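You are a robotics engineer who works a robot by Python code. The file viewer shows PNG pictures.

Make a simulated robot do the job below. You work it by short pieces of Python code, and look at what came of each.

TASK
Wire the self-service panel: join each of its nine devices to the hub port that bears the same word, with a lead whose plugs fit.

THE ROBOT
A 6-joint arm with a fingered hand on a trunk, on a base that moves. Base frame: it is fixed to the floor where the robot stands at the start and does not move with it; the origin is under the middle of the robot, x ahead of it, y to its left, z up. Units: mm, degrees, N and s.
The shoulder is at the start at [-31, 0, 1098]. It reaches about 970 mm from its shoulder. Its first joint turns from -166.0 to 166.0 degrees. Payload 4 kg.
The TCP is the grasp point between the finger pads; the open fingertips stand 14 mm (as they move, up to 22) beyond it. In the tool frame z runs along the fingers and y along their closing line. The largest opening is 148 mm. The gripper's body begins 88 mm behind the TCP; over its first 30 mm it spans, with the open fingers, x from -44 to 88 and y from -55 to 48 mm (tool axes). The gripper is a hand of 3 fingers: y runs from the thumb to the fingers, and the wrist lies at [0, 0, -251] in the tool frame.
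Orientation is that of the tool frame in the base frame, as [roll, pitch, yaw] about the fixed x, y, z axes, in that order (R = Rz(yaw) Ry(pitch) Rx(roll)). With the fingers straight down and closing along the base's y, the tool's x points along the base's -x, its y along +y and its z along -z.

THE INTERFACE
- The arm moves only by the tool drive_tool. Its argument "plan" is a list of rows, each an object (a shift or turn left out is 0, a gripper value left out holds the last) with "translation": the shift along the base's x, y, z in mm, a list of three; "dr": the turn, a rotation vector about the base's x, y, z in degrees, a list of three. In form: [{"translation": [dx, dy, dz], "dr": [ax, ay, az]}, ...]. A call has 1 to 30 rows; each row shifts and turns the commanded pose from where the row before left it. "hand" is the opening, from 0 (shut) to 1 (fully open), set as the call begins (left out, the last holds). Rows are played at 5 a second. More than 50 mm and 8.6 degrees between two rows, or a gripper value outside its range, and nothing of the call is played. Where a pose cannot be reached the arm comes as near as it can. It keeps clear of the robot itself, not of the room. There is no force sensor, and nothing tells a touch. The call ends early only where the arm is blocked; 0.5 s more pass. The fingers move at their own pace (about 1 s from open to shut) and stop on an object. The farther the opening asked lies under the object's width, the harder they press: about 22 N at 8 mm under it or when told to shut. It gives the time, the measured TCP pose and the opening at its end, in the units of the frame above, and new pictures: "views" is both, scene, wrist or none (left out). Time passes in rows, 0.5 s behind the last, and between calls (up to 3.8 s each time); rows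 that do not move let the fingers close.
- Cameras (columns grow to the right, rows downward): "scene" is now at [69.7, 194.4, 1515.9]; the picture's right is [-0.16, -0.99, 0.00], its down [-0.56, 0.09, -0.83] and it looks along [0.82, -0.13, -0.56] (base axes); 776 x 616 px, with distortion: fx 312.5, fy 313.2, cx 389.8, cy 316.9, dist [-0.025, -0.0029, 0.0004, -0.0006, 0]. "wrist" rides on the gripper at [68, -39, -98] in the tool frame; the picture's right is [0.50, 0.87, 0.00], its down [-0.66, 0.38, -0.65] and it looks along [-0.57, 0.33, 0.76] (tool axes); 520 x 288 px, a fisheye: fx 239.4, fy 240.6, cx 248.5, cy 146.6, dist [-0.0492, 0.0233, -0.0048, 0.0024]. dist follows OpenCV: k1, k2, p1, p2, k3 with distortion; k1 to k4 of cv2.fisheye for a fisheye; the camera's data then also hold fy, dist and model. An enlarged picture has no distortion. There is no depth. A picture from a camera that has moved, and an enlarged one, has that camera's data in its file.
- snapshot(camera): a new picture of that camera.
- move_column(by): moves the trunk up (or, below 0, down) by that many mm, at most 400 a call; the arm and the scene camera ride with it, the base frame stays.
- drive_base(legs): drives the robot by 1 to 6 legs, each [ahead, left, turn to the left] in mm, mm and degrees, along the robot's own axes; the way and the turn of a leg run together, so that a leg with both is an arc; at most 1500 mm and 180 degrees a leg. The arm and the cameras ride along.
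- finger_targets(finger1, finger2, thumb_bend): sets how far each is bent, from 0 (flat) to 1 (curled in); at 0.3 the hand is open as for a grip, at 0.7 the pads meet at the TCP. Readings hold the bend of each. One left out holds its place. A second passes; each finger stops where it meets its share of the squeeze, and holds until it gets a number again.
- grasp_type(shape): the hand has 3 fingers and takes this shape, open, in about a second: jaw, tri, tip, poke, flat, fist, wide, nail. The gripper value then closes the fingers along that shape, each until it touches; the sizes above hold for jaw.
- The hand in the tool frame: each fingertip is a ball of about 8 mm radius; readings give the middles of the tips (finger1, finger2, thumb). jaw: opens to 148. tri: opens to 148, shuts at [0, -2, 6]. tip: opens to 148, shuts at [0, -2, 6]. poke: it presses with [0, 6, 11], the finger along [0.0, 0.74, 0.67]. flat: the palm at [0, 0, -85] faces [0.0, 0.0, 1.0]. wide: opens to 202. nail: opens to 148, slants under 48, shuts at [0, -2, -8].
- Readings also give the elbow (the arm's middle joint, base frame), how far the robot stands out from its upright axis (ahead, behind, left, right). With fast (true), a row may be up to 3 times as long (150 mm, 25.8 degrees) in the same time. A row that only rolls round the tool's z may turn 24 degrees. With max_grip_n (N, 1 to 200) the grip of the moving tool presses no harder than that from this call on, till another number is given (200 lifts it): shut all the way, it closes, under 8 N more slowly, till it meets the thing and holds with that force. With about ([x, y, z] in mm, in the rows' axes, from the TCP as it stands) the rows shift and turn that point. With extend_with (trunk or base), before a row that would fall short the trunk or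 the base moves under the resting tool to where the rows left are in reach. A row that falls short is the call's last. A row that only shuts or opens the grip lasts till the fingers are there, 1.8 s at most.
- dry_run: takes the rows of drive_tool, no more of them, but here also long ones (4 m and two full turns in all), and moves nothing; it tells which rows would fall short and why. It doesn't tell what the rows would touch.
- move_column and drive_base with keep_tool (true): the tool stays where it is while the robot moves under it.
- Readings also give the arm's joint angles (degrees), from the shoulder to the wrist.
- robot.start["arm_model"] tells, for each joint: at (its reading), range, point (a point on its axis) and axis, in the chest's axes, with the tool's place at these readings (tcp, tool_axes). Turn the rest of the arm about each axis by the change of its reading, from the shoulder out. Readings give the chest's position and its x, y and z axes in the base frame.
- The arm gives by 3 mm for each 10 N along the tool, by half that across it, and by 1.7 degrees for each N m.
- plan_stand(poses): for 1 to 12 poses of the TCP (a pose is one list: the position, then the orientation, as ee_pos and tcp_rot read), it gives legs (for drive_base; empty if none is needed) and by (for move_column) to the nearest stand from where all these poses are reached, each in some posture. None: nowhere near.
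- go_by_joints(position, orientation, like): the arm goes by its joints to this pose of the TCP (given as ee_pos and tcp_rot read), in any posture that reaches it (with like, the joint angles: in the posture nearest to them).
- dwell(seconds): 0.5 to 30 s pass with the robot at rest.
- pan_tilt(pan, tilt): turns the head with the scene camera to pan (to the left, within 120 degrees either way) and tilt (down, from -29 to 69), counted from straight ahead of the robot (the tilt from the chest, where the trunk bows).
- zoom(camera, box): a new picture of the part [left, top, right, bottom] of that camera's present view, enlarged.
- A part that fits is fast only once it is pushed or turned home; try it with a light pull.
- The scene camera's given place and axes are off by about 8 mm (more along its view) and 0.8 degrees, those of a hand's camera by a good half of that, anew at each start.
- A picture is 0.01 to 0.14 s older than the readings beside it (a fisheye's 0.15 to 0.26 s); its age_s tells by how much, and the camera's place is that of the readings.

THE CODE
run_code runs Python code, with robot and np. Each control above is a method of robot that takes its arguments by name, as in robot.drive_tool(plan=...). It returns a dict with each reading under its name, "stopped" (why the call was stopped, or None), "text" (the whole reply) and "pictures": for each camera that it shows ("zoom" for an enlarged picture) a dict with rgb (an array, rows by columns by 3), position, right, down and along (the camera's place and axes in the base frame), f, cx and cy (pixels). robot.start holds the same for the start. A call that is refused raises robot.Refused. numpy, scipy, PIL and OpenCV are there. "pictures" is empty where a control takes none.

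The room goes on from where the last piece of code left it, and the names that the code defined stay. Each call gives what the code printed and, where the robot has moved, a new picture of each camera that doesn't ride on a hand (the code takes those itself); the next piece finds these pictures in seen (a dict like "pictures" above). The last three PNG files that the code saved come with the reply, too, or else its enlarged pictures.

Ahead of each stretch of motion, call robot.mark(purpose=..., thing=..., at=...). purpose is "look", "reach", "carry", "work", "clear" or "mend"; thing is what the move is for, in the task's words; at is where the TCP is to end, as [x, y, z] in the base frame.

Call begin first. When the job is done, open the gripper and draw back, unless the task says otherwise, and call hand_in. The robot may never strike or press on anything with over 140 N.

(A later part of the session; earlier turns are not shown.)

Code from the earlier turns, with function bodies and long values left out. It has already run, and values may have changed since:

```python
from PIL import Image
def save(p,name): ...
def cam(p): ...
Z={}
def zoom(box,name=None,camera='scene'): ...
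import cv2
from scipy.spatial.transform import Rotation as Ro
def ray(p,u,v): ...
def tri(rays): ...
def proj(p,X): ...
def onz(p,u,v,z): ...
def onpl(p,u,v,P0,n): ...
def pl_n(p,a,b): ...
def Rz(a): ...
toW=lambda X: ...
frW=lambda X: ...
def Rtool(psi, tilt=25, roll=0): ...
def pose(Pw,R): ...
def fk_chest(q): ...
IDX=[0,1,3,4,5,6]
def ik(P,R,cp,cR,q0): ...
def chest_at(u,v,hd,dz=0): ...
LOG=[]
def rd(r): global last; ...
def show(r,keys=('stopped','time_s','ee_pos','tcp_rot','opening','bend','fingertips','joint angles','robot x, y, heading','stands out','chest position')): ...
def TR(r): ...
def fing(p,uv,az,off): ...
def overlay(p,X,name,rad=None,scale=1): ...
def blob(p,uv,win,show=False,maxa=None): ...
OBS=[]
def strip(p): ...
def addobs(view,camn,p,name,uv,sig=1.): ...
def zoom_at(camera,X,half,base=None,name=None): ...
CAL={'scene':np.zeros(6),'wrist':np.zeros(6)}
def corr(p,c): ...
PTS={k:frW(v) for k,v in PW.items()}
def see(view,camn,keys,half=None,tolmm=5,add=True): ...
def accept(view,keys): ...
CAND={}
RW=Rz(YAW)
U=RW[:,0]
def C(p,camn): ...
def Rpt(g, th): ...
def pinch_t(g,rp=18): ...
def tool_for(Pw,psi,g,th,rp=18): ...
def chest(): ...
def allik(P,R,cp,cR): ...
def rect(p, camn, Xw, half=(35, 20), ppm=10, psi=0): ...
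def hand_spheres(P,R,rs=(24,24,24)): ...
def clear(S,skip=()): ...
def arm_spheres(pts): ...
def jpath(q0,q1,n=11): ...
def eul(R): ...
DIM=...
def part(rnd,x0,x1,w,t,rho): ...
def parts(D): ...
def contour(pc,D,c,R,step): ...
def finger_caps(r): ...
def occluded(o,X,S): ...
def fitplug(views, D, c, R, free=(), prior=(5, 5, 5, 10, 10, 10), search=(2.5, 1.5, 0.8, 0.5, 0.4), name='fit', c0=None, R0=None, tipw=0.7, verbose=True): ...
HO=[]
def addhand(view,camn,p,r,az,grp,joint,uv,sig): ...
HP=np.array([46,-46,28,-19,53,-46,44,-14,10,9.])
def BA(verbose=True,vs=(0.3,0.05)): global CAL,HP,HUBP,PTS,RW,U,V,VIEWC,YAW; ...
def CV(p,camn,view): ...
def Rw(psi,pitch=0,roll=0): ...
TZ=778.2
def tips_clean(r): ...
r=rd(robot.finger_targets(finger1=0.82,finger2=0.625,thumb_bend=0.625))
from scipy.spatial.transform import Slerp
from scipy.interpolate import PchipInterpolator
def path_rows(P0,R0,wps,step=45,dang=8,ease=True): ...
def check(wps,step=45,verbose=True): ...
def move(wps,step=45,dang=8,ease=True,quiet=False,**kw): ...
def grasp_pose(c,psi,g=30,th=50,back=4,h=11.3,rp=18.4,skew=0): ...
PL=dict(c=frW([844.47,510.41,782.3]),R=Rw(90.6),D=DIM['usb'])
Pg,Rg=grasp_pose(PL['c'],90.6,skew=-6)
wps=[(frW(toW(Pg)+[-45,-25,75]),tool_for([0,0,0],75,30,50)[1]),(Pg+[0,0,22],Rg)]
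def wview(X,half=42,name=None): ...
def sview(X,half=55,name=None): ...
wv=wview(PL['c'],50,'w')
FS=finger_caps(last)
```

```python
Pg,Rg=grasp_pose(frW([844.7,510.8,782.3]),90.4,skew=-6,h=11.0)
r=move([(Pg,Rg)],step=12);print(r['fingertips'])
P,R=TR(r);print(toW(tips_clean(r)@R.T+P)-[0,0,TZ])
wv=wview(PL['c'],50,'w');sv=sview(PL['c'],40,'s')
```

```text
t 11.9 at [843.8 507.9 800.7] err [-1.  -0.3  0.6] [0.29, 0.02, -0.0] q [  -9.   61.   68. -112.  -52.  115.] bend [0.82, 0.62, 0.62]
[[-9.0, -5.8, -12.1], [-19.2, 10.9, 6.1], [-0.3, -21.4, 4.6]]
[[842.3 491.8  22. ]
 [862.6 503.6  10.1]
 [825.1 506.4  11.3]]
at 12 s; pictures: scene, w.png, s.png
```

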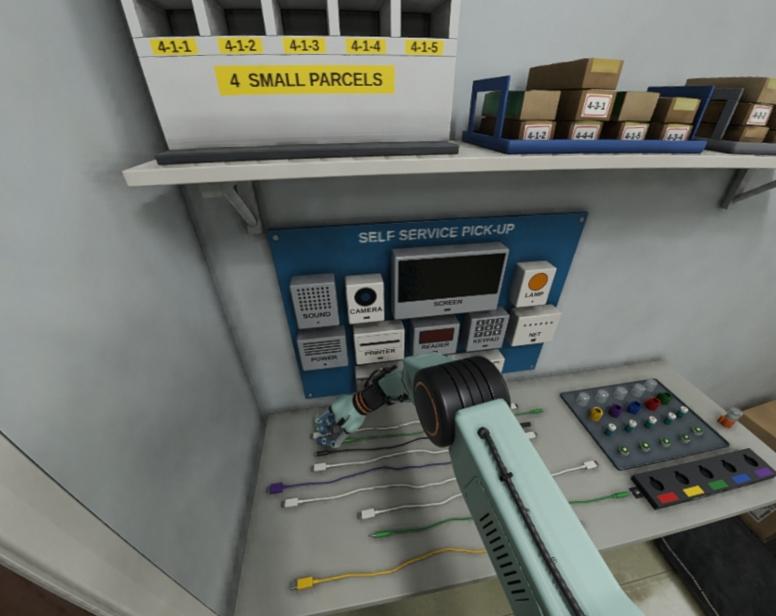

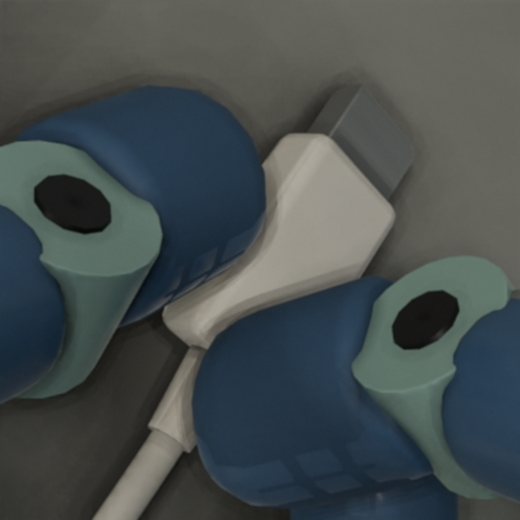

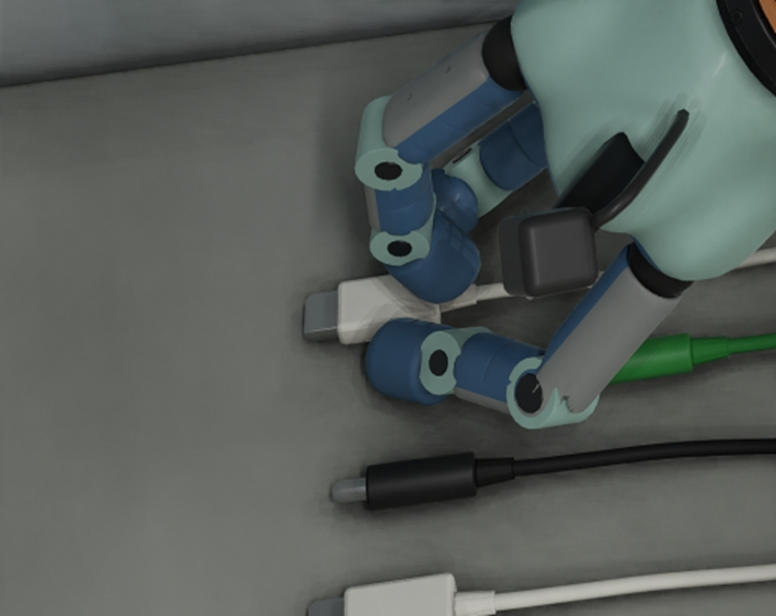

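```python
def capdirs(p,uvs):
    return [np.round((blob(p,uv,60)[0]-[p['cx'],p['cy']])/p['f']*110,2).tolist() for uv in uvs]
print(capdirs(wv,[(72,203),(425,320)]))
FS=finger_caps(last);c,R_,D=fitplug([(wv,FS)],DIM['usb'],PL['c'],PL['R'],prior=(5,5,5,1,1,5),name=None)
P,R=TR(last);print('plug in tool',R.T@(c-P));c_a=RW.T@(c-P)
r=rd(robot.drive_tool(plan=[{'translation':[0,0,-2]}]));P2,R2=TR(r);print(toW(P2-P),r['fingertips'])
wv=wview(PL['c'],50,'w');print(capdirs(wv,[(72,203),(425,320)]))
c,R_,D=fitplug([(wv,FS)],DIM['usb'],PL['c'],PL['R'],prior=(5,5,5,1,1,5),name='fit1');print(RW.T@(c-P2)-c_a)
```

```text
[[-30.14, -9.8], [2.71, 0.99]]
fit c [843.88, 510.35, 785.75] rpy [0.0, -0.1, 90.8] {} n [76] sd [0.3, 0.15, 0.45, 0.83, 0.83, 0.58]
plug in tool [-8.5 -5.1 11.5]
[ 0.4  0.3 -0.5] [[-9.0, -5.8, -12.1], [-19.8, 11.5, 5.0], [0.1, -21.8, 5.2]]
[[-30.98, -9.89], [2.72, 1.0]]
fit c [844.13, 510.26, 785.98] rpy [-0.1, -0.2, 90.3] {} n [79] sd [0.3, 0.15, 0.46, 0.83, 0.81, 0.52]
[-0.1 -0.3  0.7]
at 13 s; pictures: scene, w.png, fit1.png
```

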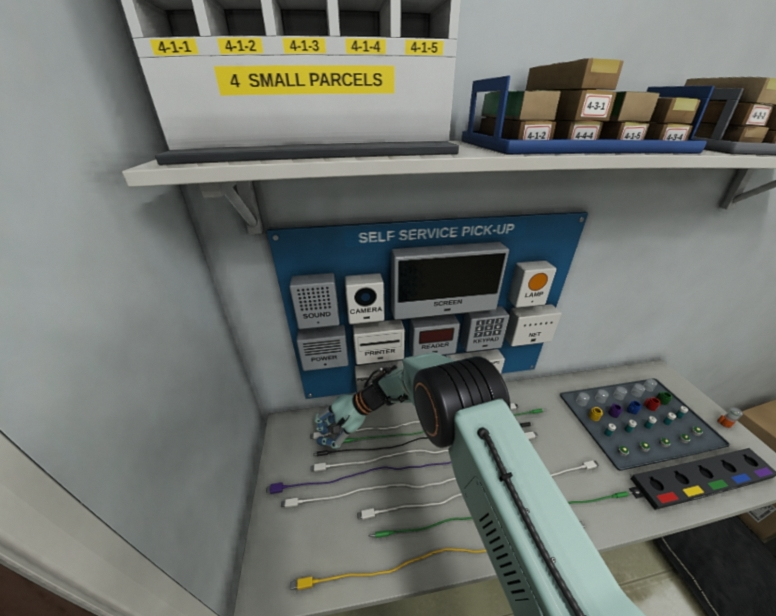

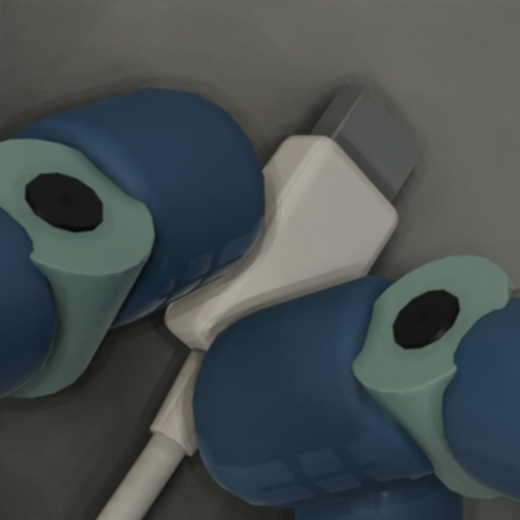

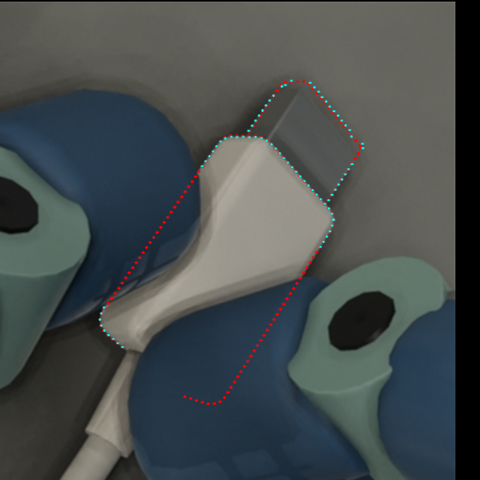

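```python
V_w1L=(wv,FS)
r=rd(robot.finger_targets(finger2=0.70,thumb_bend=0.70));show(r)
wv=wview(PL['c'],50,'w');sv=sview(PL['c'],40,'s')
```

```text
{'stopped': None, 'time_s': 14.0, 'ee_pos': [914.1, 367.4, 801.2], 'tcp_rot': [148.8, -41.8, 117.7], 'opening': 9.5, 'bend': [0.82, 0.64, 0.67], 'fingertips': [[-9.0, -5.8, -12.1], [-16.1, 8.5, 7.5], [0.0, -16.9, 8.0]], 'joint angles': [-8.5, 60.9, 0.0, 68.4, -111.6, -51.6, 114.7], 'robot x, y, heading': [273.4, 173.0, -8.1], 'stands out': [658.0, 293.0, 347.0, 260.0], 'chest position': [211.9, 176.6, 1102.5]}
at 14 s; pictures: scene, w.png, s.png
```

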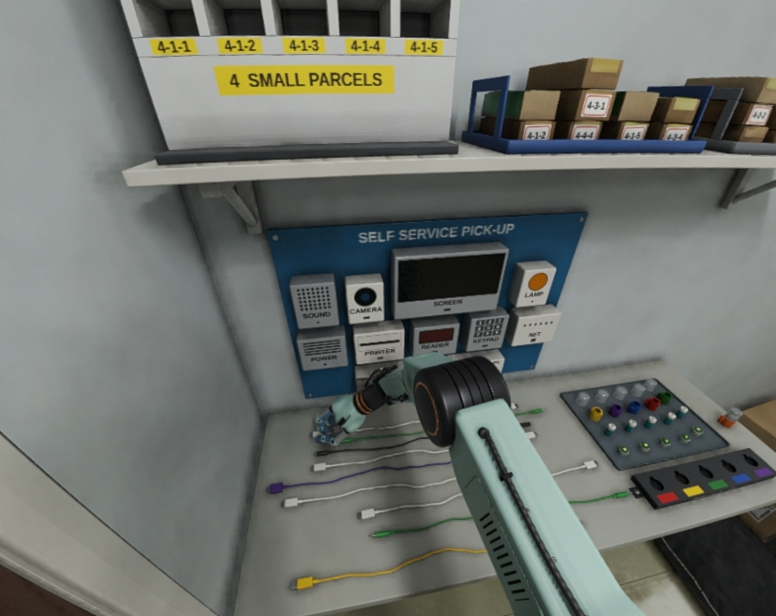

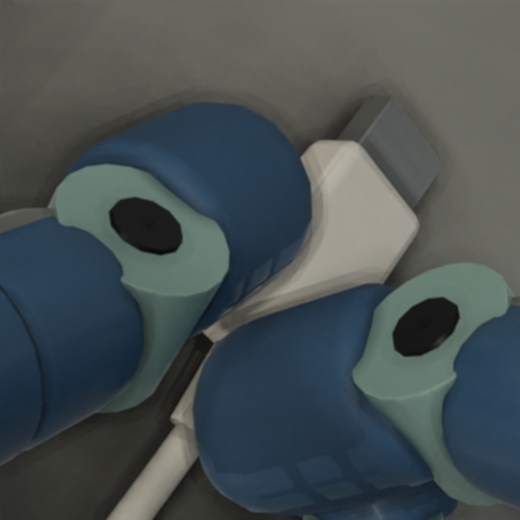

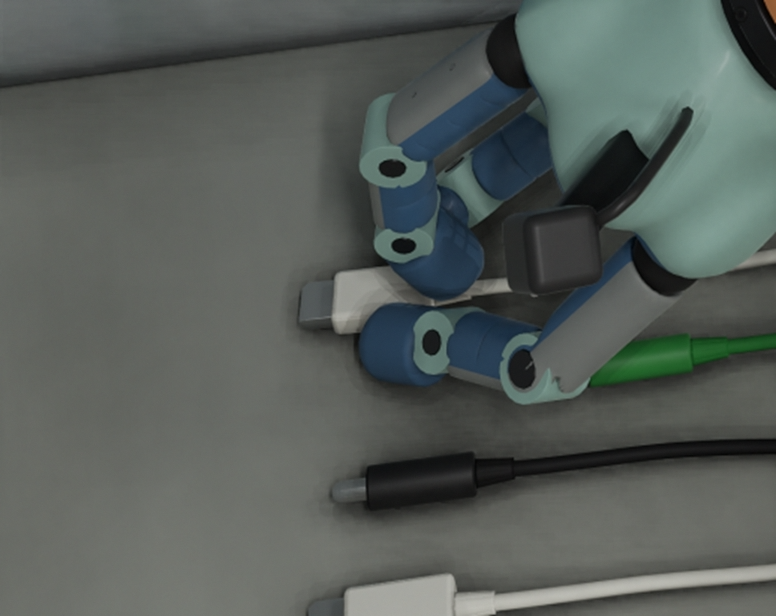

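```python
P,R=TR(last);FS=finger_caps(last)
c,R_,D=fitplug([(wv,FS),(sv,FS)],DIM['usb'],PL['c']+frW([3,2,0]),PL['R'],prior=(5,5,5,3,3,5),name='fit1')
GR=(R.T@(c-P),R.T@R_)
robot.mark(purpose='carry',thing='white lead plug to hub port PRINTER',at=(PTS['hPRINTER']-U*20).tolist())
r=rd(robot.drive_tool(plan=[{'translation':frW(t).tolist()} for t in ([0,0,4],[0,0,8],[-3,-2,12],[-6,-4,14],[-6,-4,10])]));show(r)
def held(): 
    P,R=TR(last);return P+R@GR[0],R@GR[1]
c,R_=held();wv=wview(c,45,'w');sv=sview(c,45,'s')
```

```text
fit c [845.71, 511.24, 787.37] rpy [2.9, -2.5, 89.0] {} n [76, 85] sd [0.26, 0.12, 0.34, 1.21, 1.16, 0.71]
{'stopped': None, 'time_s': 15.5, 'ee_pos': [897.7, 362.3, 845.4], 'tcp_rot': [148.9, -41.7, 117.3], 'opening': 13.2, 'bend': [0.82, 0.62, 0.69], 'fingertips': [[-9.0, -5.8, -12.1], [-17.5, 8.4, 9.4], [-0.2, -18.8, 11.1]], 'joint angles': [-8.0, 53.4, 0.0, 76.4, -111.5, -51.6, 114.1], 'robot x, y, heading': [273.4, 173.0, -8.1], 'stands out': [640.0, 293.0, 348.0, 260.0], 'chest position': [212.8, 177.8, 1103.2]}
at 15 s; pictures: scene, fit1.png, w.png, s.png
```

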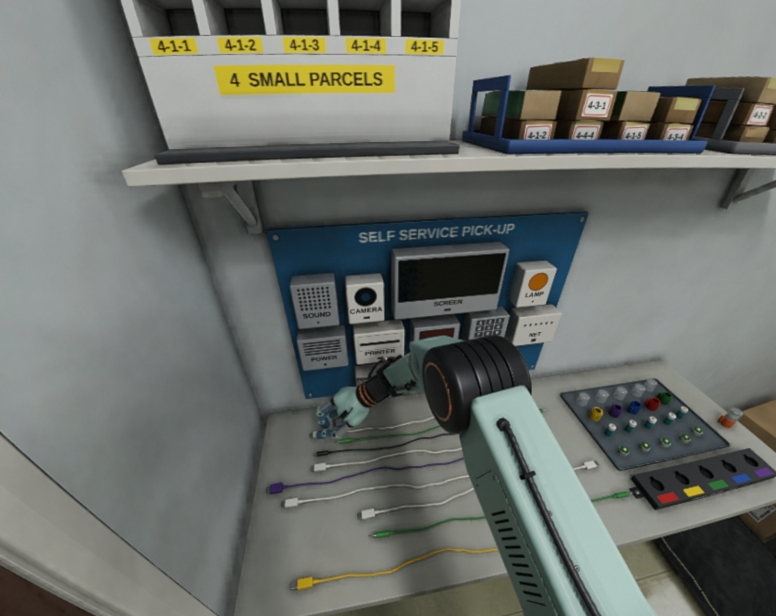

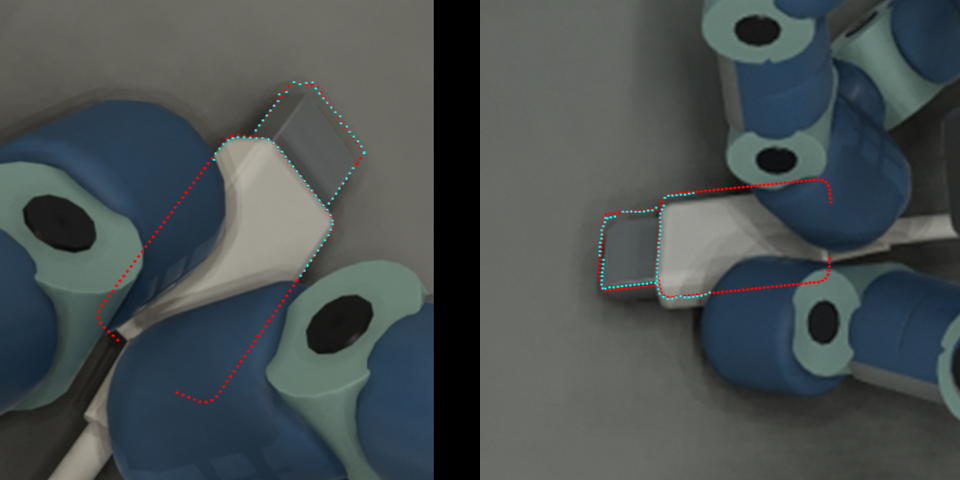

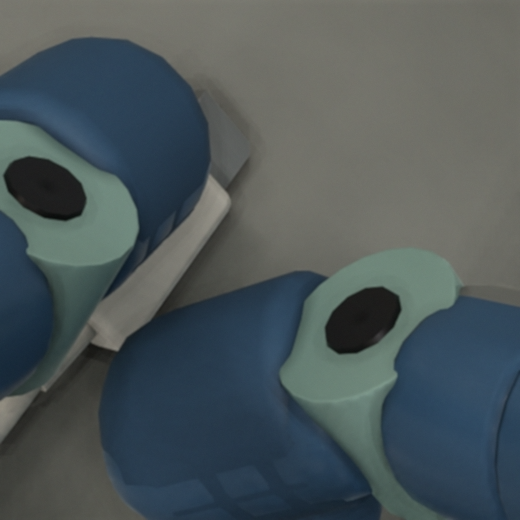

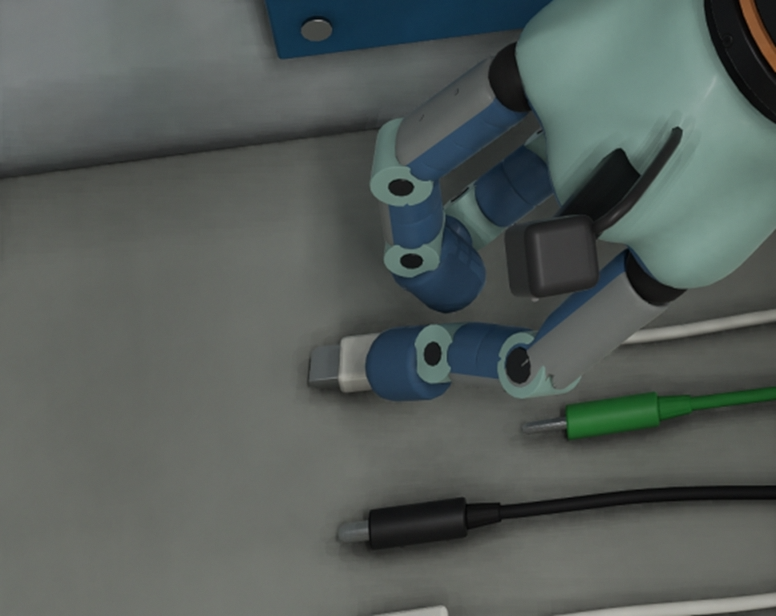

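```python
r=rd(robot.dwell(seconds=0.5));show(r)
Vs=[V_w1L,(CV(Z['t_w1L'],'scene','s1'),None),(CV(Z['w2a'],'wrist','w2'),None)]
c,R_,D=fitplug(Vs,DIM['usb'],frW([844.47,510.41,782.3]),Rw(90.4),free=('L','w','t','rho','Lt','wt','tt'),prior=(5,5,5,.3,.3,5),name='fit1')
sv=sview(c,45,'s');wv=wview(c,45,'w');FS=finger_caps(last)
c2,R2,_=fitplug([(wv,FS),(sv,FS)],D,frW([848,512,782.3]),Rw(90),prior=(5,5,.3,.3,.3,8),name='fit2',search=(4,2.5,1.5,.8,.5))
```

```text
{'stopped': None, 'time_s': 16.0, 'ee_pos': [897.3, 362.1, 845.8], 'tcp_rot': [149.1, -41.7, 117.5], 'opening': 13.2, 'bend': [0.82, 0.62, 0.69], 'fingertips': [[-9.0, -5.8, -12.1], [-17.5, 8.4, 9.4], [-0.2, -18.8, 11.1]], 'joint angles': [-8.0, 53.3, 0.0, 76.4, -111.6, -51.7, 114.2], 'robot x, y, heading': [273.4, 173.0, -8.1], 'stands out': [640.0, 293.0, 348.0, 260.0], 'chest position': [212.7, 177.8, 1103.3]}
fit c [844.47, 510.46, 782.38] rpy [0.0, -0.0, 90.1] {'L': 27.51, 'w': 15.8, 't': 8.31, 'rho': 1.79, 'Lt': 9.37, 'wt': 9.97, 'tt': 2.63} n [23, 128, 139] sd [0.22, 0.09, 0.21, 0.29, 0.3, 0.52]
fit c [847.61, 511.99, 782.32] rpy [-0.0, -0.0, 87.4] {} n [15, 84] sd [0.3, 0.1, 0.29, 0.3, 0.3, 1.07]
at 16 s; pictures: scene, s.png, w.png, fit2.png
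```

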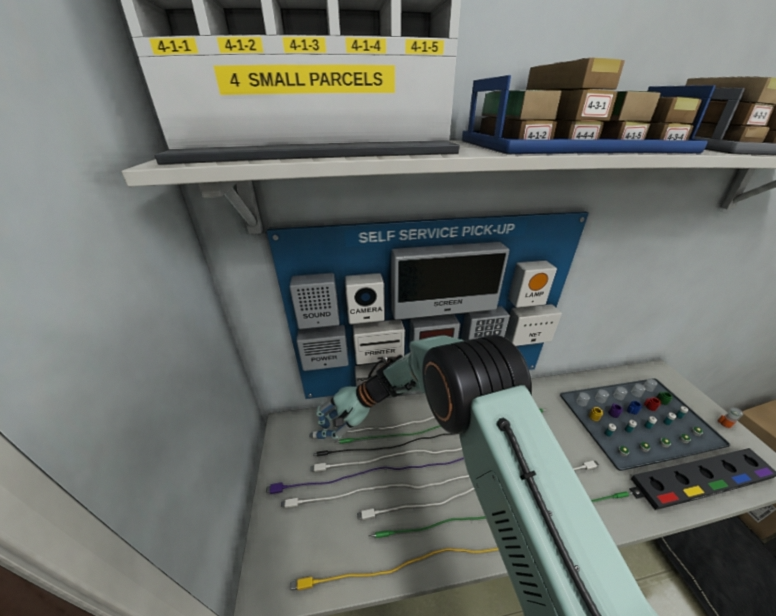

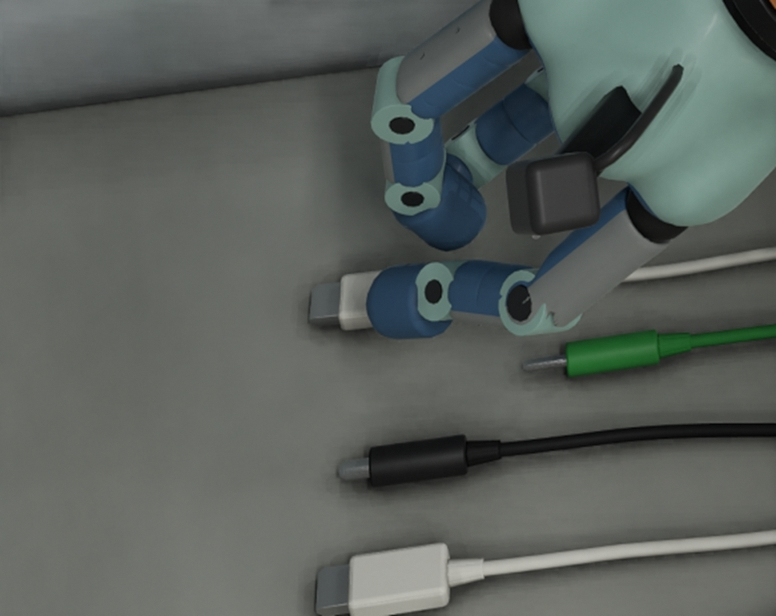

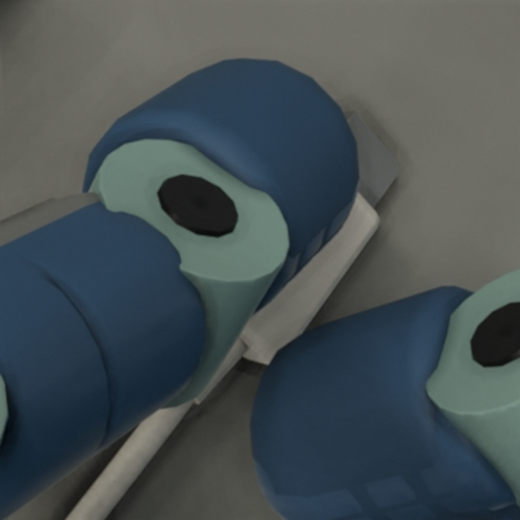

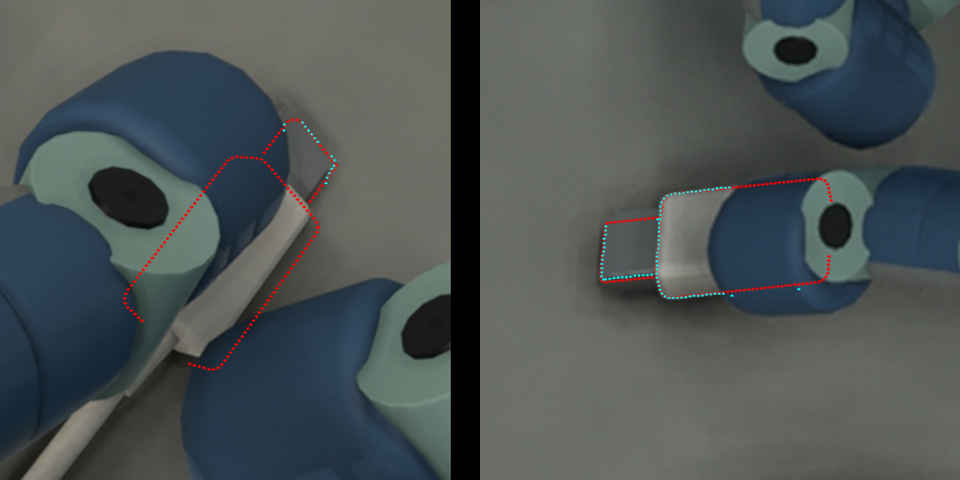

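```python
def uncorr(q,c):
    R2=np.c_[q['right'],q['down'],q['along']];Rc=R2@Ro.from_rotvec(np.radians(c[3:])).as_matrix().T;p=dict(q)
    p['position']=np.array(q['position'])-Rc@c[:3];p['right'],p['down'],p['along']=Rc.T;return p
def add_fit(view,camn,pc,name,c,sigmm=.2):
    s=pc['f']/np.dot(c-pc['position'],pc['along']);addobs(view,camn,uncorr(pc,CAL[camn]),name,proj(pc,c)[0],sigmm*s)
Du=DIM['usb']
ca,Ra,_=fitplug([V_w1L],Du,frW([844.13,510.26,785.98]),Rw(90.4),prior=(5,5,5,.3,.3,1),name=None);add_fit('w4','wrist',V_w1L[0],'p0_w1L',ca)
cb,Rb,_=fitplug([(sv,FS)],Du,c2,Rw(88),prior=(5,5,.3,.3,.3,8),name='fit1');add_fit('s5','scene',sv,'p1_w1L',cb,.3)
cc,Rc_,_=fitplug([(wv,None)],Du,c2+frW([-1.5,0,0]),Rw(88),prior=(5,5,.3,.3,.3,2),name='fit2',search=(1.2,.8,.5))
# neighbours, static
for k,t in [('bL','dc'),('w2L','usb'),('g1L','jack')]:
    c_,R_,_=fitplug([(sv,FS)],DIM[t],PTS['p0_'+k],Rw(90),prior=(5,5,.3,.3,.3,8),name=None,free=('w',) if t!='usb' else ());add_fit('s5','scene',sv,'p0_'+k,c_,.25)
w=robot.snapshot(camera='wrist')['pictures']['wrist'];save(w,'w.png')
```

```text
fit c [844.07, 510.21, 786.1] rpy [-0.0, -0.0, 90.2] {} n [79] sd [0.24, 0.12, 0.34, 0.29, 0.29, 0.36]
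fit c [847.68, 511.94, 782.32] rpy [-0.0, -0.0, 88.2] {} n [98] sd [0.3, 0.1, 0.3, 0.3, 0.3, 1.13]
fit c [845.19, 512.56, 782.33] rpy [0.0, -0.0, 87.9] {} n [78] sd [0.2, 0.11, 0.28, 0.29, 0.3, 0.41]
fit c [787.78, 500.73, 784.99] rpy [-0.0, -0.0, 88.8] {'w': 11.18} n [134] sd [0.21, 0.11, 0.3, 0.3, 0.3, 0.44]
fit c [751.46, 505.68, 784.27] rpy [-0.0, -0.0, 89.6] {} n [125] sd [0.2, 0.08, 0.3, 0.3, 0.3, 0.51]
fit c [815.27, 442.02, 783.88] rpy [-0.0, -0.0, 89.4] {'w': 9.75} n [123] sd [0.22, 0.16, 0.3, 0.3, 0.3, 0.47]
at 16 s; pictures: fit1.png, fit2.png, w.png
```

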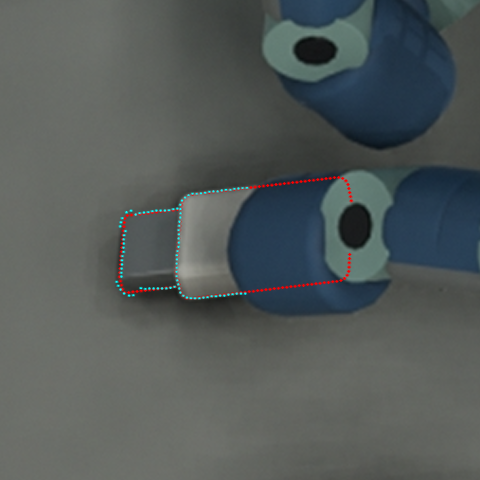

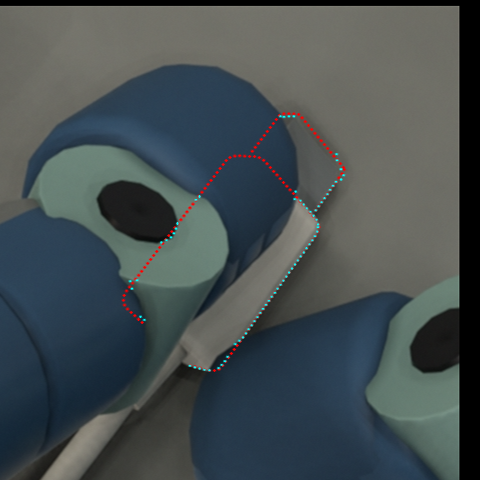

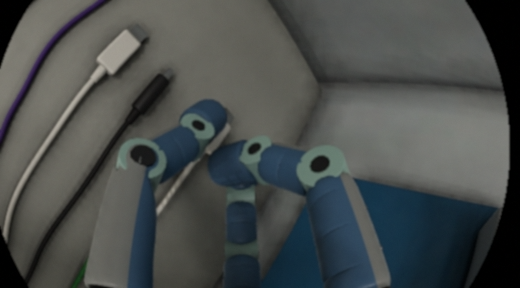

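```python
for k,t in [('w2L','usb'),('bL','dc')]:
    X=PTS['p0_'+k];v1=wview(X,42);v2=sview(X,45)
    print(k,toW(X))
    a,_,_=fitplug([(v1,FS)],DIM[t],X,Rw(90),prior=(5,5,.1,.3,.3,8),name='f'+k);add_fit('w5','wrist',v1,'p0_'+k,a,.2)
    fitplug([(v1,FS)],DIM[t],a,Rw(90),prior=(5,5,5,.3,.3,8),name=None)
    fitplug([(v1,FS),(v2,FS)],DIM[t],a,Rw(90),prior=(5,5,5,.3,.3,8),name=None)
add_fit('w5','wrist',wv,'p1_w1L',cc,.3)
see('s5','scene',['dSOUND','dCAMERA','dSCREEN','dPOWER','dLAMP','dNET']);accept('s5',['dSOUND','dCAMERA','dSCREEN','dPOWER','dLAMP','dNET'])
BA();print({k:np.round(v,2).tolist() for k,v in VIEWC.items()})
for k in ['p0_w1L','p1_w1L','p0_w2L','p0_w4L','p0_w1R','p0_bL']: print(k,toW(PTS[k]))
```

```text
w2L [751.4 505.3 784.3]
fit c [750.71, 506.1, 784.21] rpy [-0.0, 0.1, 89.3] {} n [140] sd [0.03, 0.06, 0.1, 0.3, 0.29, 0.16]
fit c [750.66, 506.46, 783.19] rpy [-0.0, -0.0, 89.3] {} n [140] sd [0.03, 0.11, 0.32, 0.3, 0.29, 0.15]
fit c [750.78, 505.72, 785.17] rpy [-0.1, 0.0, 89.5] {} n [139, 161] sd [0.03, 0.05, 0.09, 0.27, 0.29, 0.17]
bL [787.6 500.6 785. ]
fit c [786.12, 500.85, 784.97] rpy [-0.0, 0.0, 89.0] {} n [119] sd [0.04, 0.07, 0.1, 0.3, 0.3, 0.19]
fit c [786.71, 502.08, 781.64] rpy [-0.0, 0.0, 88.9] {} n [124] sd [0.14, 0.19, 0.55, 0.3, 0.3, 0.17]
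fit c [785.6, 499.77, 788.17] rpy [-0.0, 0.0, 89.1] {} n [120, 134] sd [0.05, 0.08, 0.14, 0.28, 0.3, 0.18]
dSOUND [-0.22, 0.07] 13; dCAMERA [-0.07, 0.09] 67; dSCREEN [-0.14, 0.07] 67; dPOWER [-0.18, 0.17] 25; dLAMP [-0.03, 0.07] 14; dNET [0.03, 0.14] 87; 
scene [3.58, -3.49, 2.77, -0.46, 0.88, 0.91] [0.79, 0.68, 0.44, 0.05, 0.06, 0.06]
wrist [3.11, -4.08, 2.69, 0.04, 0.09, 0.1] [0.48, 0.4, 0.76, 0.05, 0.06, 0.06]
hub [-8.91, 888.5, 367.76, 887.82, 44.03] [0.07, 0.62, 1.19, 0.9, 0.04] cost 93.1 290
{'s0': [-0.0, -0.01, -0.18, 0.0, 0.0, 0.01], 's1': [-0.12, 0.04, 0.06, 0.0, 0.0, 0.0], 's2': [0.06, 0.06, 0.06, 0.0, 0.0, -0.0], 's5': [0.07, -0.11, 0.06, -0.01, -0.0, -0.01], 'w0': [-0.18, -0.17, -0.11, 0.03, -0.06, 0.04], 'w1': [0.17, 0.21, 0.36, -0.01, 0.05, 0.05], 'w2': [-0.17, -0.11, -0.41, -0.01, -0.0, -0.08], 'w4': [-0.47, -0.17, -0.05, 0.01, -0.03, -0.0], 'w5': [0.27, 0.28, 0.08, -0.02, 0.03, -0.01]}
p0_w1L [846.9 510.4 781.2]
p1_w1L [843.5 509.7 787.8]
p0_w2L [751.7 504.5 784.5]
p0_w4L [627.4 400.6 783.1]
p0_w1R [845.1 -43.  783.9]
p0_bL [786.9 499.2 786.5]
at 16 s; pictures: fw2L.png, fbL.png, see_scene.png
```

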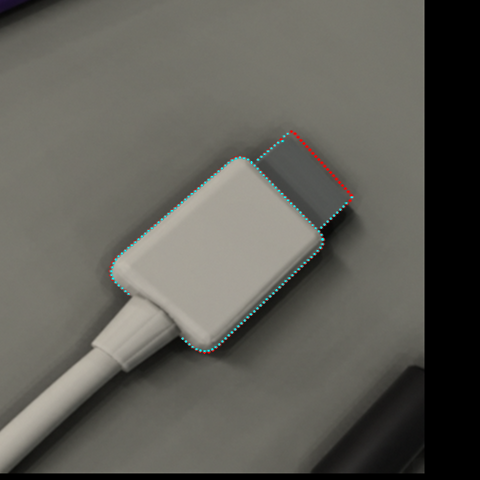

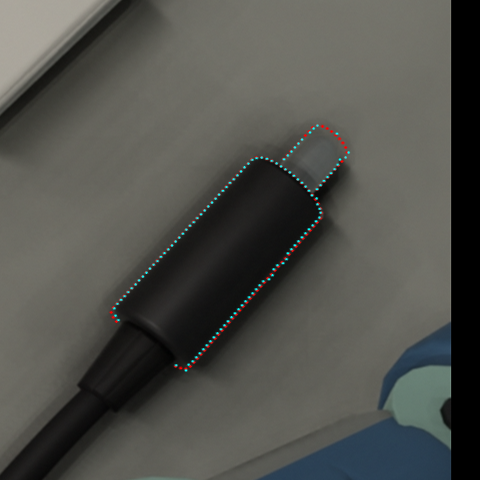

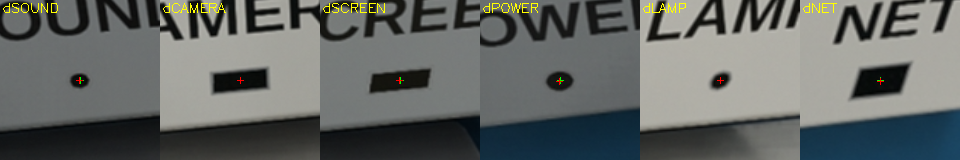

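```python
P,R=TR(last)
wb=C(robot.snapshot(camera='wrist')['pictures']['wrist'],'wrist')
caps=[]
for uv,az,j in [((319,163),30,0),((255,148),30,1),((198,125),-90,1),((142,155),-90,0)]:
    o,d=ray(wb,*uv);p=C(zoom_at('wrist',o+d*90,42,wb),'wrist');b=blob(p,proj(p,o+d*90)[0],110)[0]
    n=np.array([-np.sin(np.radians(az)),np.cos(np.radians(az)),0]);o,d=ray(p,*b);o=R.T@(o-P);d=R.T@d
    X=o+d*(np.sign(o@n)*HP[8+j]-o@n)/(d@n);caps.append(X);print(X)
sv=sview(P,45,'s');Xs=np.array(caps)@R.T+P;uv=proj(sv,Xs);s=sv['f']/np.dot(P-sv['position'],sv['along'])
for u in uv: print(u,np.round((blob(sv,u,30)[0]-u)/s,2).tolist())
overlay(sv,Xs,'s')
print(last['chest position'],toW(sv['position']),toW(wb['position']), R.T@(np.array(uncorr(wb,CAL['wrist'])['position'])-P))
```

```text
[ 33.7   8.9 -35.7]
[ 11.   -3.3 -12.1]
[  8.3 -29.6  -9.1]
[  9.1 -45.8 -37.5]
[384.  223.8] [0.87, -1.56]
[394.5 299.2] [0.88, -1.97]
[418.9 391.1] [-0.04, -1.65]
[503.4 403. ] [0.33, -2.01]
[212.7, 177.8, 1103.3] [ 313.3  401.3 1517.2] [755.9 459.2 935.6] [ 67.6 -43.  -96.4]
at 16 s; pictures: s.png
```

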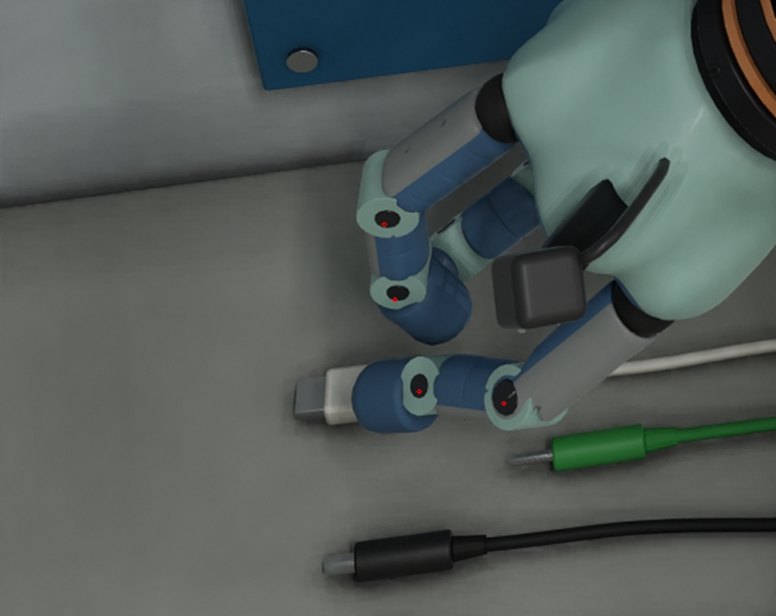

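```python
def camtool(p,r):
    P,R=TR(r);return np.round(R.T@(np.array(p['position'])-P),2).tolist(),np.round(R.T@np.array(p['along']),4).tolist()
print(camtool(Z['w1'],robot.start));print(camtool(Z['w7'],LOG[1]));print(camtool(Z['w2a'],LOG[2]))
for i in range(3):
    p=robot.snapshot(camera='wrist')['pictures']['wrist'];print(camtool(p,last),p['position'],p['age_s'])
for o in OBS:
    if o[0] in('w4','w5'): print(o[0],o[2]['position'])
for l in LOG[3:]: print(l['time_s'],l['ee_pos'],l['tcp_rot'],l['chest position'])
```

```text
([67.86, -39.52, -97.22], [-0.5623, 0.3295, 0.7584])
([67.57, -40.97, -96.75], [-0.565, 0.3275, 0.7572])
([67.86, -41.05, -97.44], [-0.5682, 0.3268, 0.7551])
([67.57, -43.0, -96.37], [-0.5661, 0.3289, 0.7559]) [816.  331.2 936. ] 0.187
([67.57, -43.0, -96.37], [-0.5661, 0.3289, 0.7559]) [816.  331.2 936. ] 0.187
([67.57, -43.0, -96.37], [-0.5661, 0.3289, 0.7559]) [816.  331.2 936. ] 0.187
w4 [835.4 337.7 894. ]
w5 [816.  331.2 936. ]
w5 [816.  331.2 936. ]
w5 [816.  331.2 936. ]
8.8 [717.5, 292.2, 910.1] [148.9, -41.4, 88.1] [212.9, 176.3, 1102.2]
10.9 [911.9, 370.4, 823.8] [149.7, -41.6, 117.3] [212.9, 176.4, 1102.2]
11.9 [912.7, 370.1, 800.7] [149.0, -41.8, 117.5] [212.4, 176.3, 1102.2]
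12.7 [913.1, 370.3, 800.2] [149.0, -41.9, 117.4] [211.8, 176.9, 1102.6]
14.0 [914.1, 367.4, 801.2] [148.8, -41.8, 117.7] [211.9, 176.6, 1102.5]
15.5 [897.7, 362.3, 845.4] [148.9, -41.7, 117.3] [212.8, 177.8, 1103.2]
16.0 [897.3, 362.1, 845.8] [149.1, -41.7, 117.5] [212.7, 177.8, 1103.3]
at 16 s; pictures: none, as the robot has not moved
```

```python
VR={'w0':robot.start,'w1':LOG[1],'w2':LOG[2],'w4':LOG[6],'w5':LOG[9],'s0':robot.start,'s1':LOG[1],'s2':LOG[2],'s5':LOG[9]}
print(LOG[6]['time_s'],LOG[9]['time_s'])
raw={}
for o in OBS: raw.setdefault(o[0],o[2])
for v,p in raw.items():
    r=VR[v]
    if v[0]=='w': print(v,camtool(p,r))
    else:
        cR=np.array(r['chest axes']).T;print(v,np.round(cR.T@(np.array(p['position'])-r['chest position']),2).tolist(),np.round(cR.T@np.array(p['along']),4).tolist())
CT=np.array([68,-39,-98.]);CRt=Ro.from_matrix([TR(VR[v])[1].T@np.c_[p['right'],p['down'],p['along']] for v,p in raw.items() if v[0]=='w']).mean().as_matrix()
def from_tcp(p,r):
    P,R=TR(r);q=dict(p);q['position']=P+R@CT;q['right'],q['down'],q['along']=(R@CRt).T;return q
OBS_old=list(OBS);HO_old=list(HO)
OBS=[(o[0],o[1],from_tcp(o[2],VR[o[0]]) if o[1]=='wrist' else o[2],*o[3:]) for o in OBS_old]
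HO=[(h[0],h[1],from_tcp(h[2],VR[h[0]]) if h[1]=='wrist' else h[2],*h[3:]) for h in HO_old]
BA();print({k:np.round(v,2).tolist() for k,v in VIEWC.items()})
for k in ['p0_w1L','p1_w1L','p0_w2L','p0_w4L','p0_w1R','p0_bL']: print(k,toW(PTS[k]))
```

```text
12.7 16.0
s0 [66.09, 194.7, 428.6] [0.8932, -0.1322, -0.4297]
s1 [64.69, 194.61, 428.77] [0.8933, -0.1323, -0.4296]
w0 ([67.86, -39.52, -97.22], [-0.5623, 0.3295, 0.7584])
w1 ([67.57, -40.97, -96.75], [-0.565, 0.3275, 0.7572])
w2 ([67.86, -41.05, -97.44], [-0.5682, 0.3268, 0.7551])
s2 [64.75, 196.03, 428.8] [0.8932, -0.1323, -0.4297]
w4 ([67.71, -38.38, -99.2], [-0.5654, 0.326, 0.7576])
s5 [65.22, 194.56, 427.75] [0.8932, -0.1323, -0.4297]
w5 ([67.57, -43.0, -96.37], [-0.5661, 0.3289, 0.7559])
scene [4.64, -2.61, 2.53, -0.39, 0.78, 0.82] [0.79, 0.68, 0.44, 0.05, 0.06, 0.06]
wrist [0.49, -4.62, 3.28, 0.09, 0.22, -0.05] [0.48, 0.4, 0.76, 0.05, 0.06, 0.06]
hub [-8.73, 889.95, 365.26, 887.62, 44.07] [0.07, 0.62, 1.19, 0.9, 0.04] cost 95.3 290
{'s0': [0.12, 0.02, -0.09, -0.01, 0.03, 0.01], 's1': [-0.14, -0.0, 0.02, 0.0, -0.01, 0.0], 's2': [0.03, 0.02, -0.0, 0.0, -0.01, -0.0], 's5': [0.01, -0.04, 0.07, 0.0, -0.01, -0.0], 'w0': [0.13, -0.34, -0.04, 0.1, 0.05, -0.01], 'w1': [-0.14, 0.18, 0.52, -0.0, -0.02, 0.08], 'w2': [-0.56, 0.11, -0.53, -0.09, -0.05, -0.07], 'w4': [0.15, 0.25, 0.02, -0.02, 0.01, -0.0], 'w5': [0.01, -0.24, -0.05, 0.02, -0.0, 0.01]}
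p0_w1L [845.3 506.7 783.1]
p1_w1L [848.3 508.1 784.1]
p0_w2L [754.4 502.4 782.5]
p0_w4L [628.8 398.1 782.6]
p0_w1R [846.6 -45.9 783.5]
p0_bL [790.2 497.2 783.9]
at 16 s; pictures: none, as the robot has not moved
```

```python
BA(vs=(0.5,0.08))
TZ=float(np.mean([toW(PTS['p0_'+k])[2] for k in ['w1L','w2L','w4L','w1R','w2R','w3R','w4R','w3L']])-4.1);print('TZ',TZ)
PICS=[]
def wraw(): return from_tcp(robot.snapshot(camera='wrist')['pictures']['wrist'],last)
def wview(X,half=42,name=None):
    wb=C(wraw(),'wrist');p=C(from_tcp(zoom_at('wrist',X,half,wb,name),last),'wrist');return p
def see(view,camn,keys,half=None,tolmm=5):
    base=wraw() if camn=='wrist' else robot.snapshot(camera=camn)['pictures'][camn];bc=corr(base,CAL[camn]);tiles=[];H,W=base['rgb'].shape[:2];got=[]
    for k in keys:
        X=PTS[k];u,v=proj(bc,X)[0]
        if not(8<u<W-8 and 8<v<H-8) or np.dot(X-bc['position'],bc['along'])<10: continue
        if camn=='wrist' and occluded(bc['position'],X[None],finger_caps(last))[0]: continue
        p=zoom_at(camn,X,half or (60 if camn=='scene' else 40),bc)
        if camn=='wrist': p=from_tcp(p,last)
        pc=corr(p,CAL[camn]);uv=proj(pc,X)[0]
        s=p['f']/np.dot(X-pc['position'],pc['along'])
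        b=blob(p,uv,s*(11+tolmm));w=int(s*20)
        M=np.array([[80/w,0,80-uv[0]*80/w],[0,80/w,80-uv[1]*80/w]]);t=cv2.warpAffine(p['rgb'],M,(160,160))
        cv2.drawMarker(t,(80,80),(0,255,0),cv2.MARKER_CROSS,6);ok=b is not None and np.hypot(*(b[0]-uv))<tolmm*s
        if ok:
            q=M@np.r_[b[0],1];cv2.drawMarker(t,(int(round(q[0])),int(round(q[1]))),(255,0,0),cv2.MARKER_CROSS,6);got.append(k)
            CAND[(view,k)]=(view,camn,strip(p),k,float(b[0][0]),float(b[0][1]),max(.4,.07*s))
            print(k,np.round((b[0]-uv)/s,2).tolist(),round(b[1]/s/s),end='; ')
        cv2.putText(t,k,(2,12),0,.45,(255,255,0) if ok else (255,0,0),1);tiles.append(t)
    while len(tiles)%6: tiles.append(np.zeros((160,160,3),np.uint8))
    if tiles: Image.fromarray(np.vstack([np.hstack(tiles[i:i+6]) for i in range(0,len(tiles),6)])).save('see_'+camn+'.png')
    print();return got
c=PTS['p1_w1L'].copy();c[2]=TZ+4.1
wv=wview(c);c,R_,_=fitplug([(wv,None)],Du,c,Rw(88),prior=(5,5,.2,.3,.3,2),name='fit1',search=(1.2,.8,.5))
robot.mark(purpose='mend',thing='left plug of the rearmost white lead',at=c.tolist())
def r_of(b): return 11.8+(.685-b)*174.4
def b_of(r): return .685-(r-11.8)/174.4
r=rd(robot.finger_targets(finger2=0.633,thumb_bend=0.633));show(r)
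def grasp_pose(c,psi,g=30,th=50,back=4,r_open=21,r_shut=17.8,gap=0.,skew=0):
    h=9.9+gap+(r_open-r_shut)/2*np.sin(np.radians(th))
    cw=toW(c);d=Rz(psi)[:,0];Pw=np.r_[(cw-d*back)[:2],TZ+h]
    return tool_for(Pw,psi+skew,g,th,r_shut)
Pg,Rg=grasp_pose(c,87.9,skew=-4,gap=0.)
move([(Pg+[0,0,14],Rg),(Pg+[0,0,2.5],Rg)],step=20)
wv=wview(c,45,'w');FS=finger_caps(last);c2,R2,_=fitplug([(wv,FS)],Du,c,R_,prior=(5,5,.2,.3,.3,2),name='fit2');fitplug([(wv,FS)],Du,c2,R2,prior=(5,5,5,.3,.3,2),name=None);
```

```text
scene [4.67, -2.86, 2.61, -0.41, 0.78, 0.83] [0.91, 0.79, 0.51, 0.07, 0.08, 0.07]
wrist [0.61, -4.6, 3.3, 0.1, 0.21, -0.04] [0.52, 0.46, 0.87, 0.07, 0.08, 0.08]
hub [-8.76, 889.68, 365.71, 887.56, 44.06] [0.08, 0.73, 1.35, 1.03, 0.05] cost 71.7 290
TZ 778.9189023819972
fit c [848.92, 508.78, 783.04] rpy [-0.0, -0.0, 88.0] {} n [75] sd [0.15, 0.1, 0.19, 0.29, 0.3, 0.38]
{'stopped': None, 'time_s': 16.9, 'ee_pos': [897.3, 362.1, 845.7], 'tcp_rot': [149.1, -41.7, 117.5], 'opening': 10.4, 'bend': [0.82, 0.63, 0.63], 'fingertips': [[-9.0, -5.8, -12.1], [-17.7, 10.0, 5.9], [0.8, -21.5, 5.5]], 'joint angles': [-8.0, 53.4, 0.0, 76.4, -111.6, -51.7, 114.2], 'robot x, y, heading': [273.4, 173.0, -8.1], 'stands out': [645.0, 293.0, 348.0, 260.0], 'chest position': [212.7, 177.7, 1103.3]}
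t 18.1 at [849.6 506.5 803.2] err [ 0.7  0.6 -0. ] [0.2, 0.13, 0.02] q [  -9.   61.   68. -112.  -51.  116.] bend [0.82, 0.63, 0.63]
fit c [847.67, 507.34, 783.01] rpy [0.0, -0.0, 88.3] {} n [60] sd [0.23, 0.1, 0.2, 0.3, 0.3, 0.61]
fit c [848.43, 507.88, 781.92] rpy [0.1, -0.0, 88.5] {} n [60] sd [0.82, 0.43, 1.11, 0.3, 0.3, 0.57]
at 18 s; pictures: scene, fit1.png, w.png, fit2.png
```

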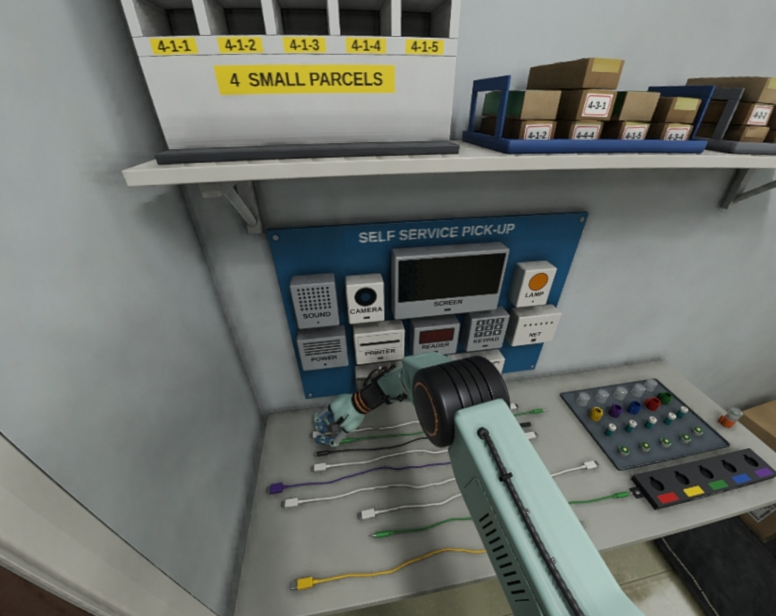

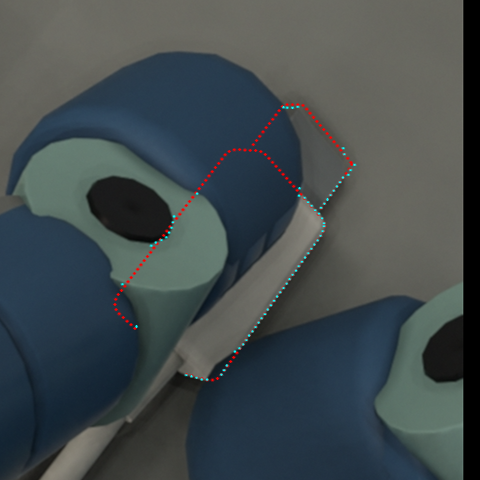

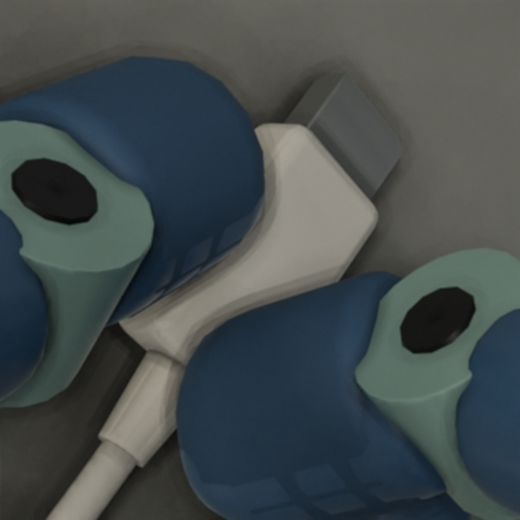

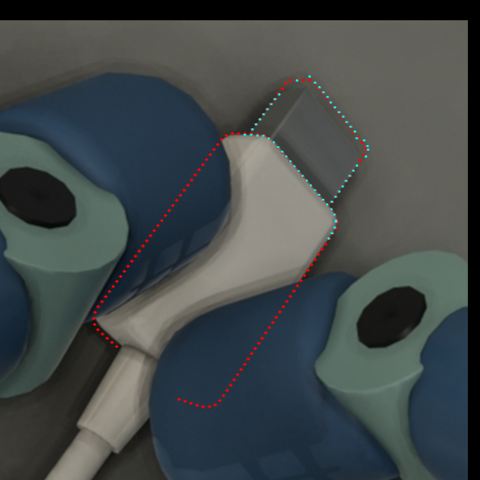

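```python
Pg,Rg=grasp_pose(frW([847.9,507.5,783]),88.3,skew=-4.4,gap=0.);print(toW(Pg))
move([(Pg,Rg)]);P0,_=TR(last)
r=rd(robot.finger_targets(finger2=0.678,thumb_bend=0.678));show(r);print(toW(TR(r)[0]-P0))
wv=wview(c,45,'w');sv=sview(c,45,'s')
```

```text
[847.9 504.6 800.7]
t 18.7 at [848.1 505.1 801.2] err [0.2 0.5 0.5] [-0.24, -0.28, -0.14] q [  -9.   60.   69. -112.  -51.  115.] bend [0.82, 0.63, 0.63]
{'stopped': None, 'time_s': 20.0, 'ee_pos': [915.5, 370.1, 801.3], 'tcp_rot': [149.2, -41.1, 117.1], 'opening': 7.2, 'bend': [0.82, 0.66, 0.65], 'fingertips': [[-9.0, -5.8, -12.1], [-12.4, 7.4, 6.3], [0.0, -15.9, 5.6]], 'joint angles': [-8.7, 60.4, 0.0, 69.0, -111.7, -50.5, 114.8], 'robot x, y, heading': [273.4, 173.0, -8.1], 'stands out': [657.0, 293.0, 348.0, 260.0], 'chest position': [212.6, 177.7, 1103.3]}
[0.4 0.1 0.1]
at 20 s; pictures: scene, w.png, s.png
```

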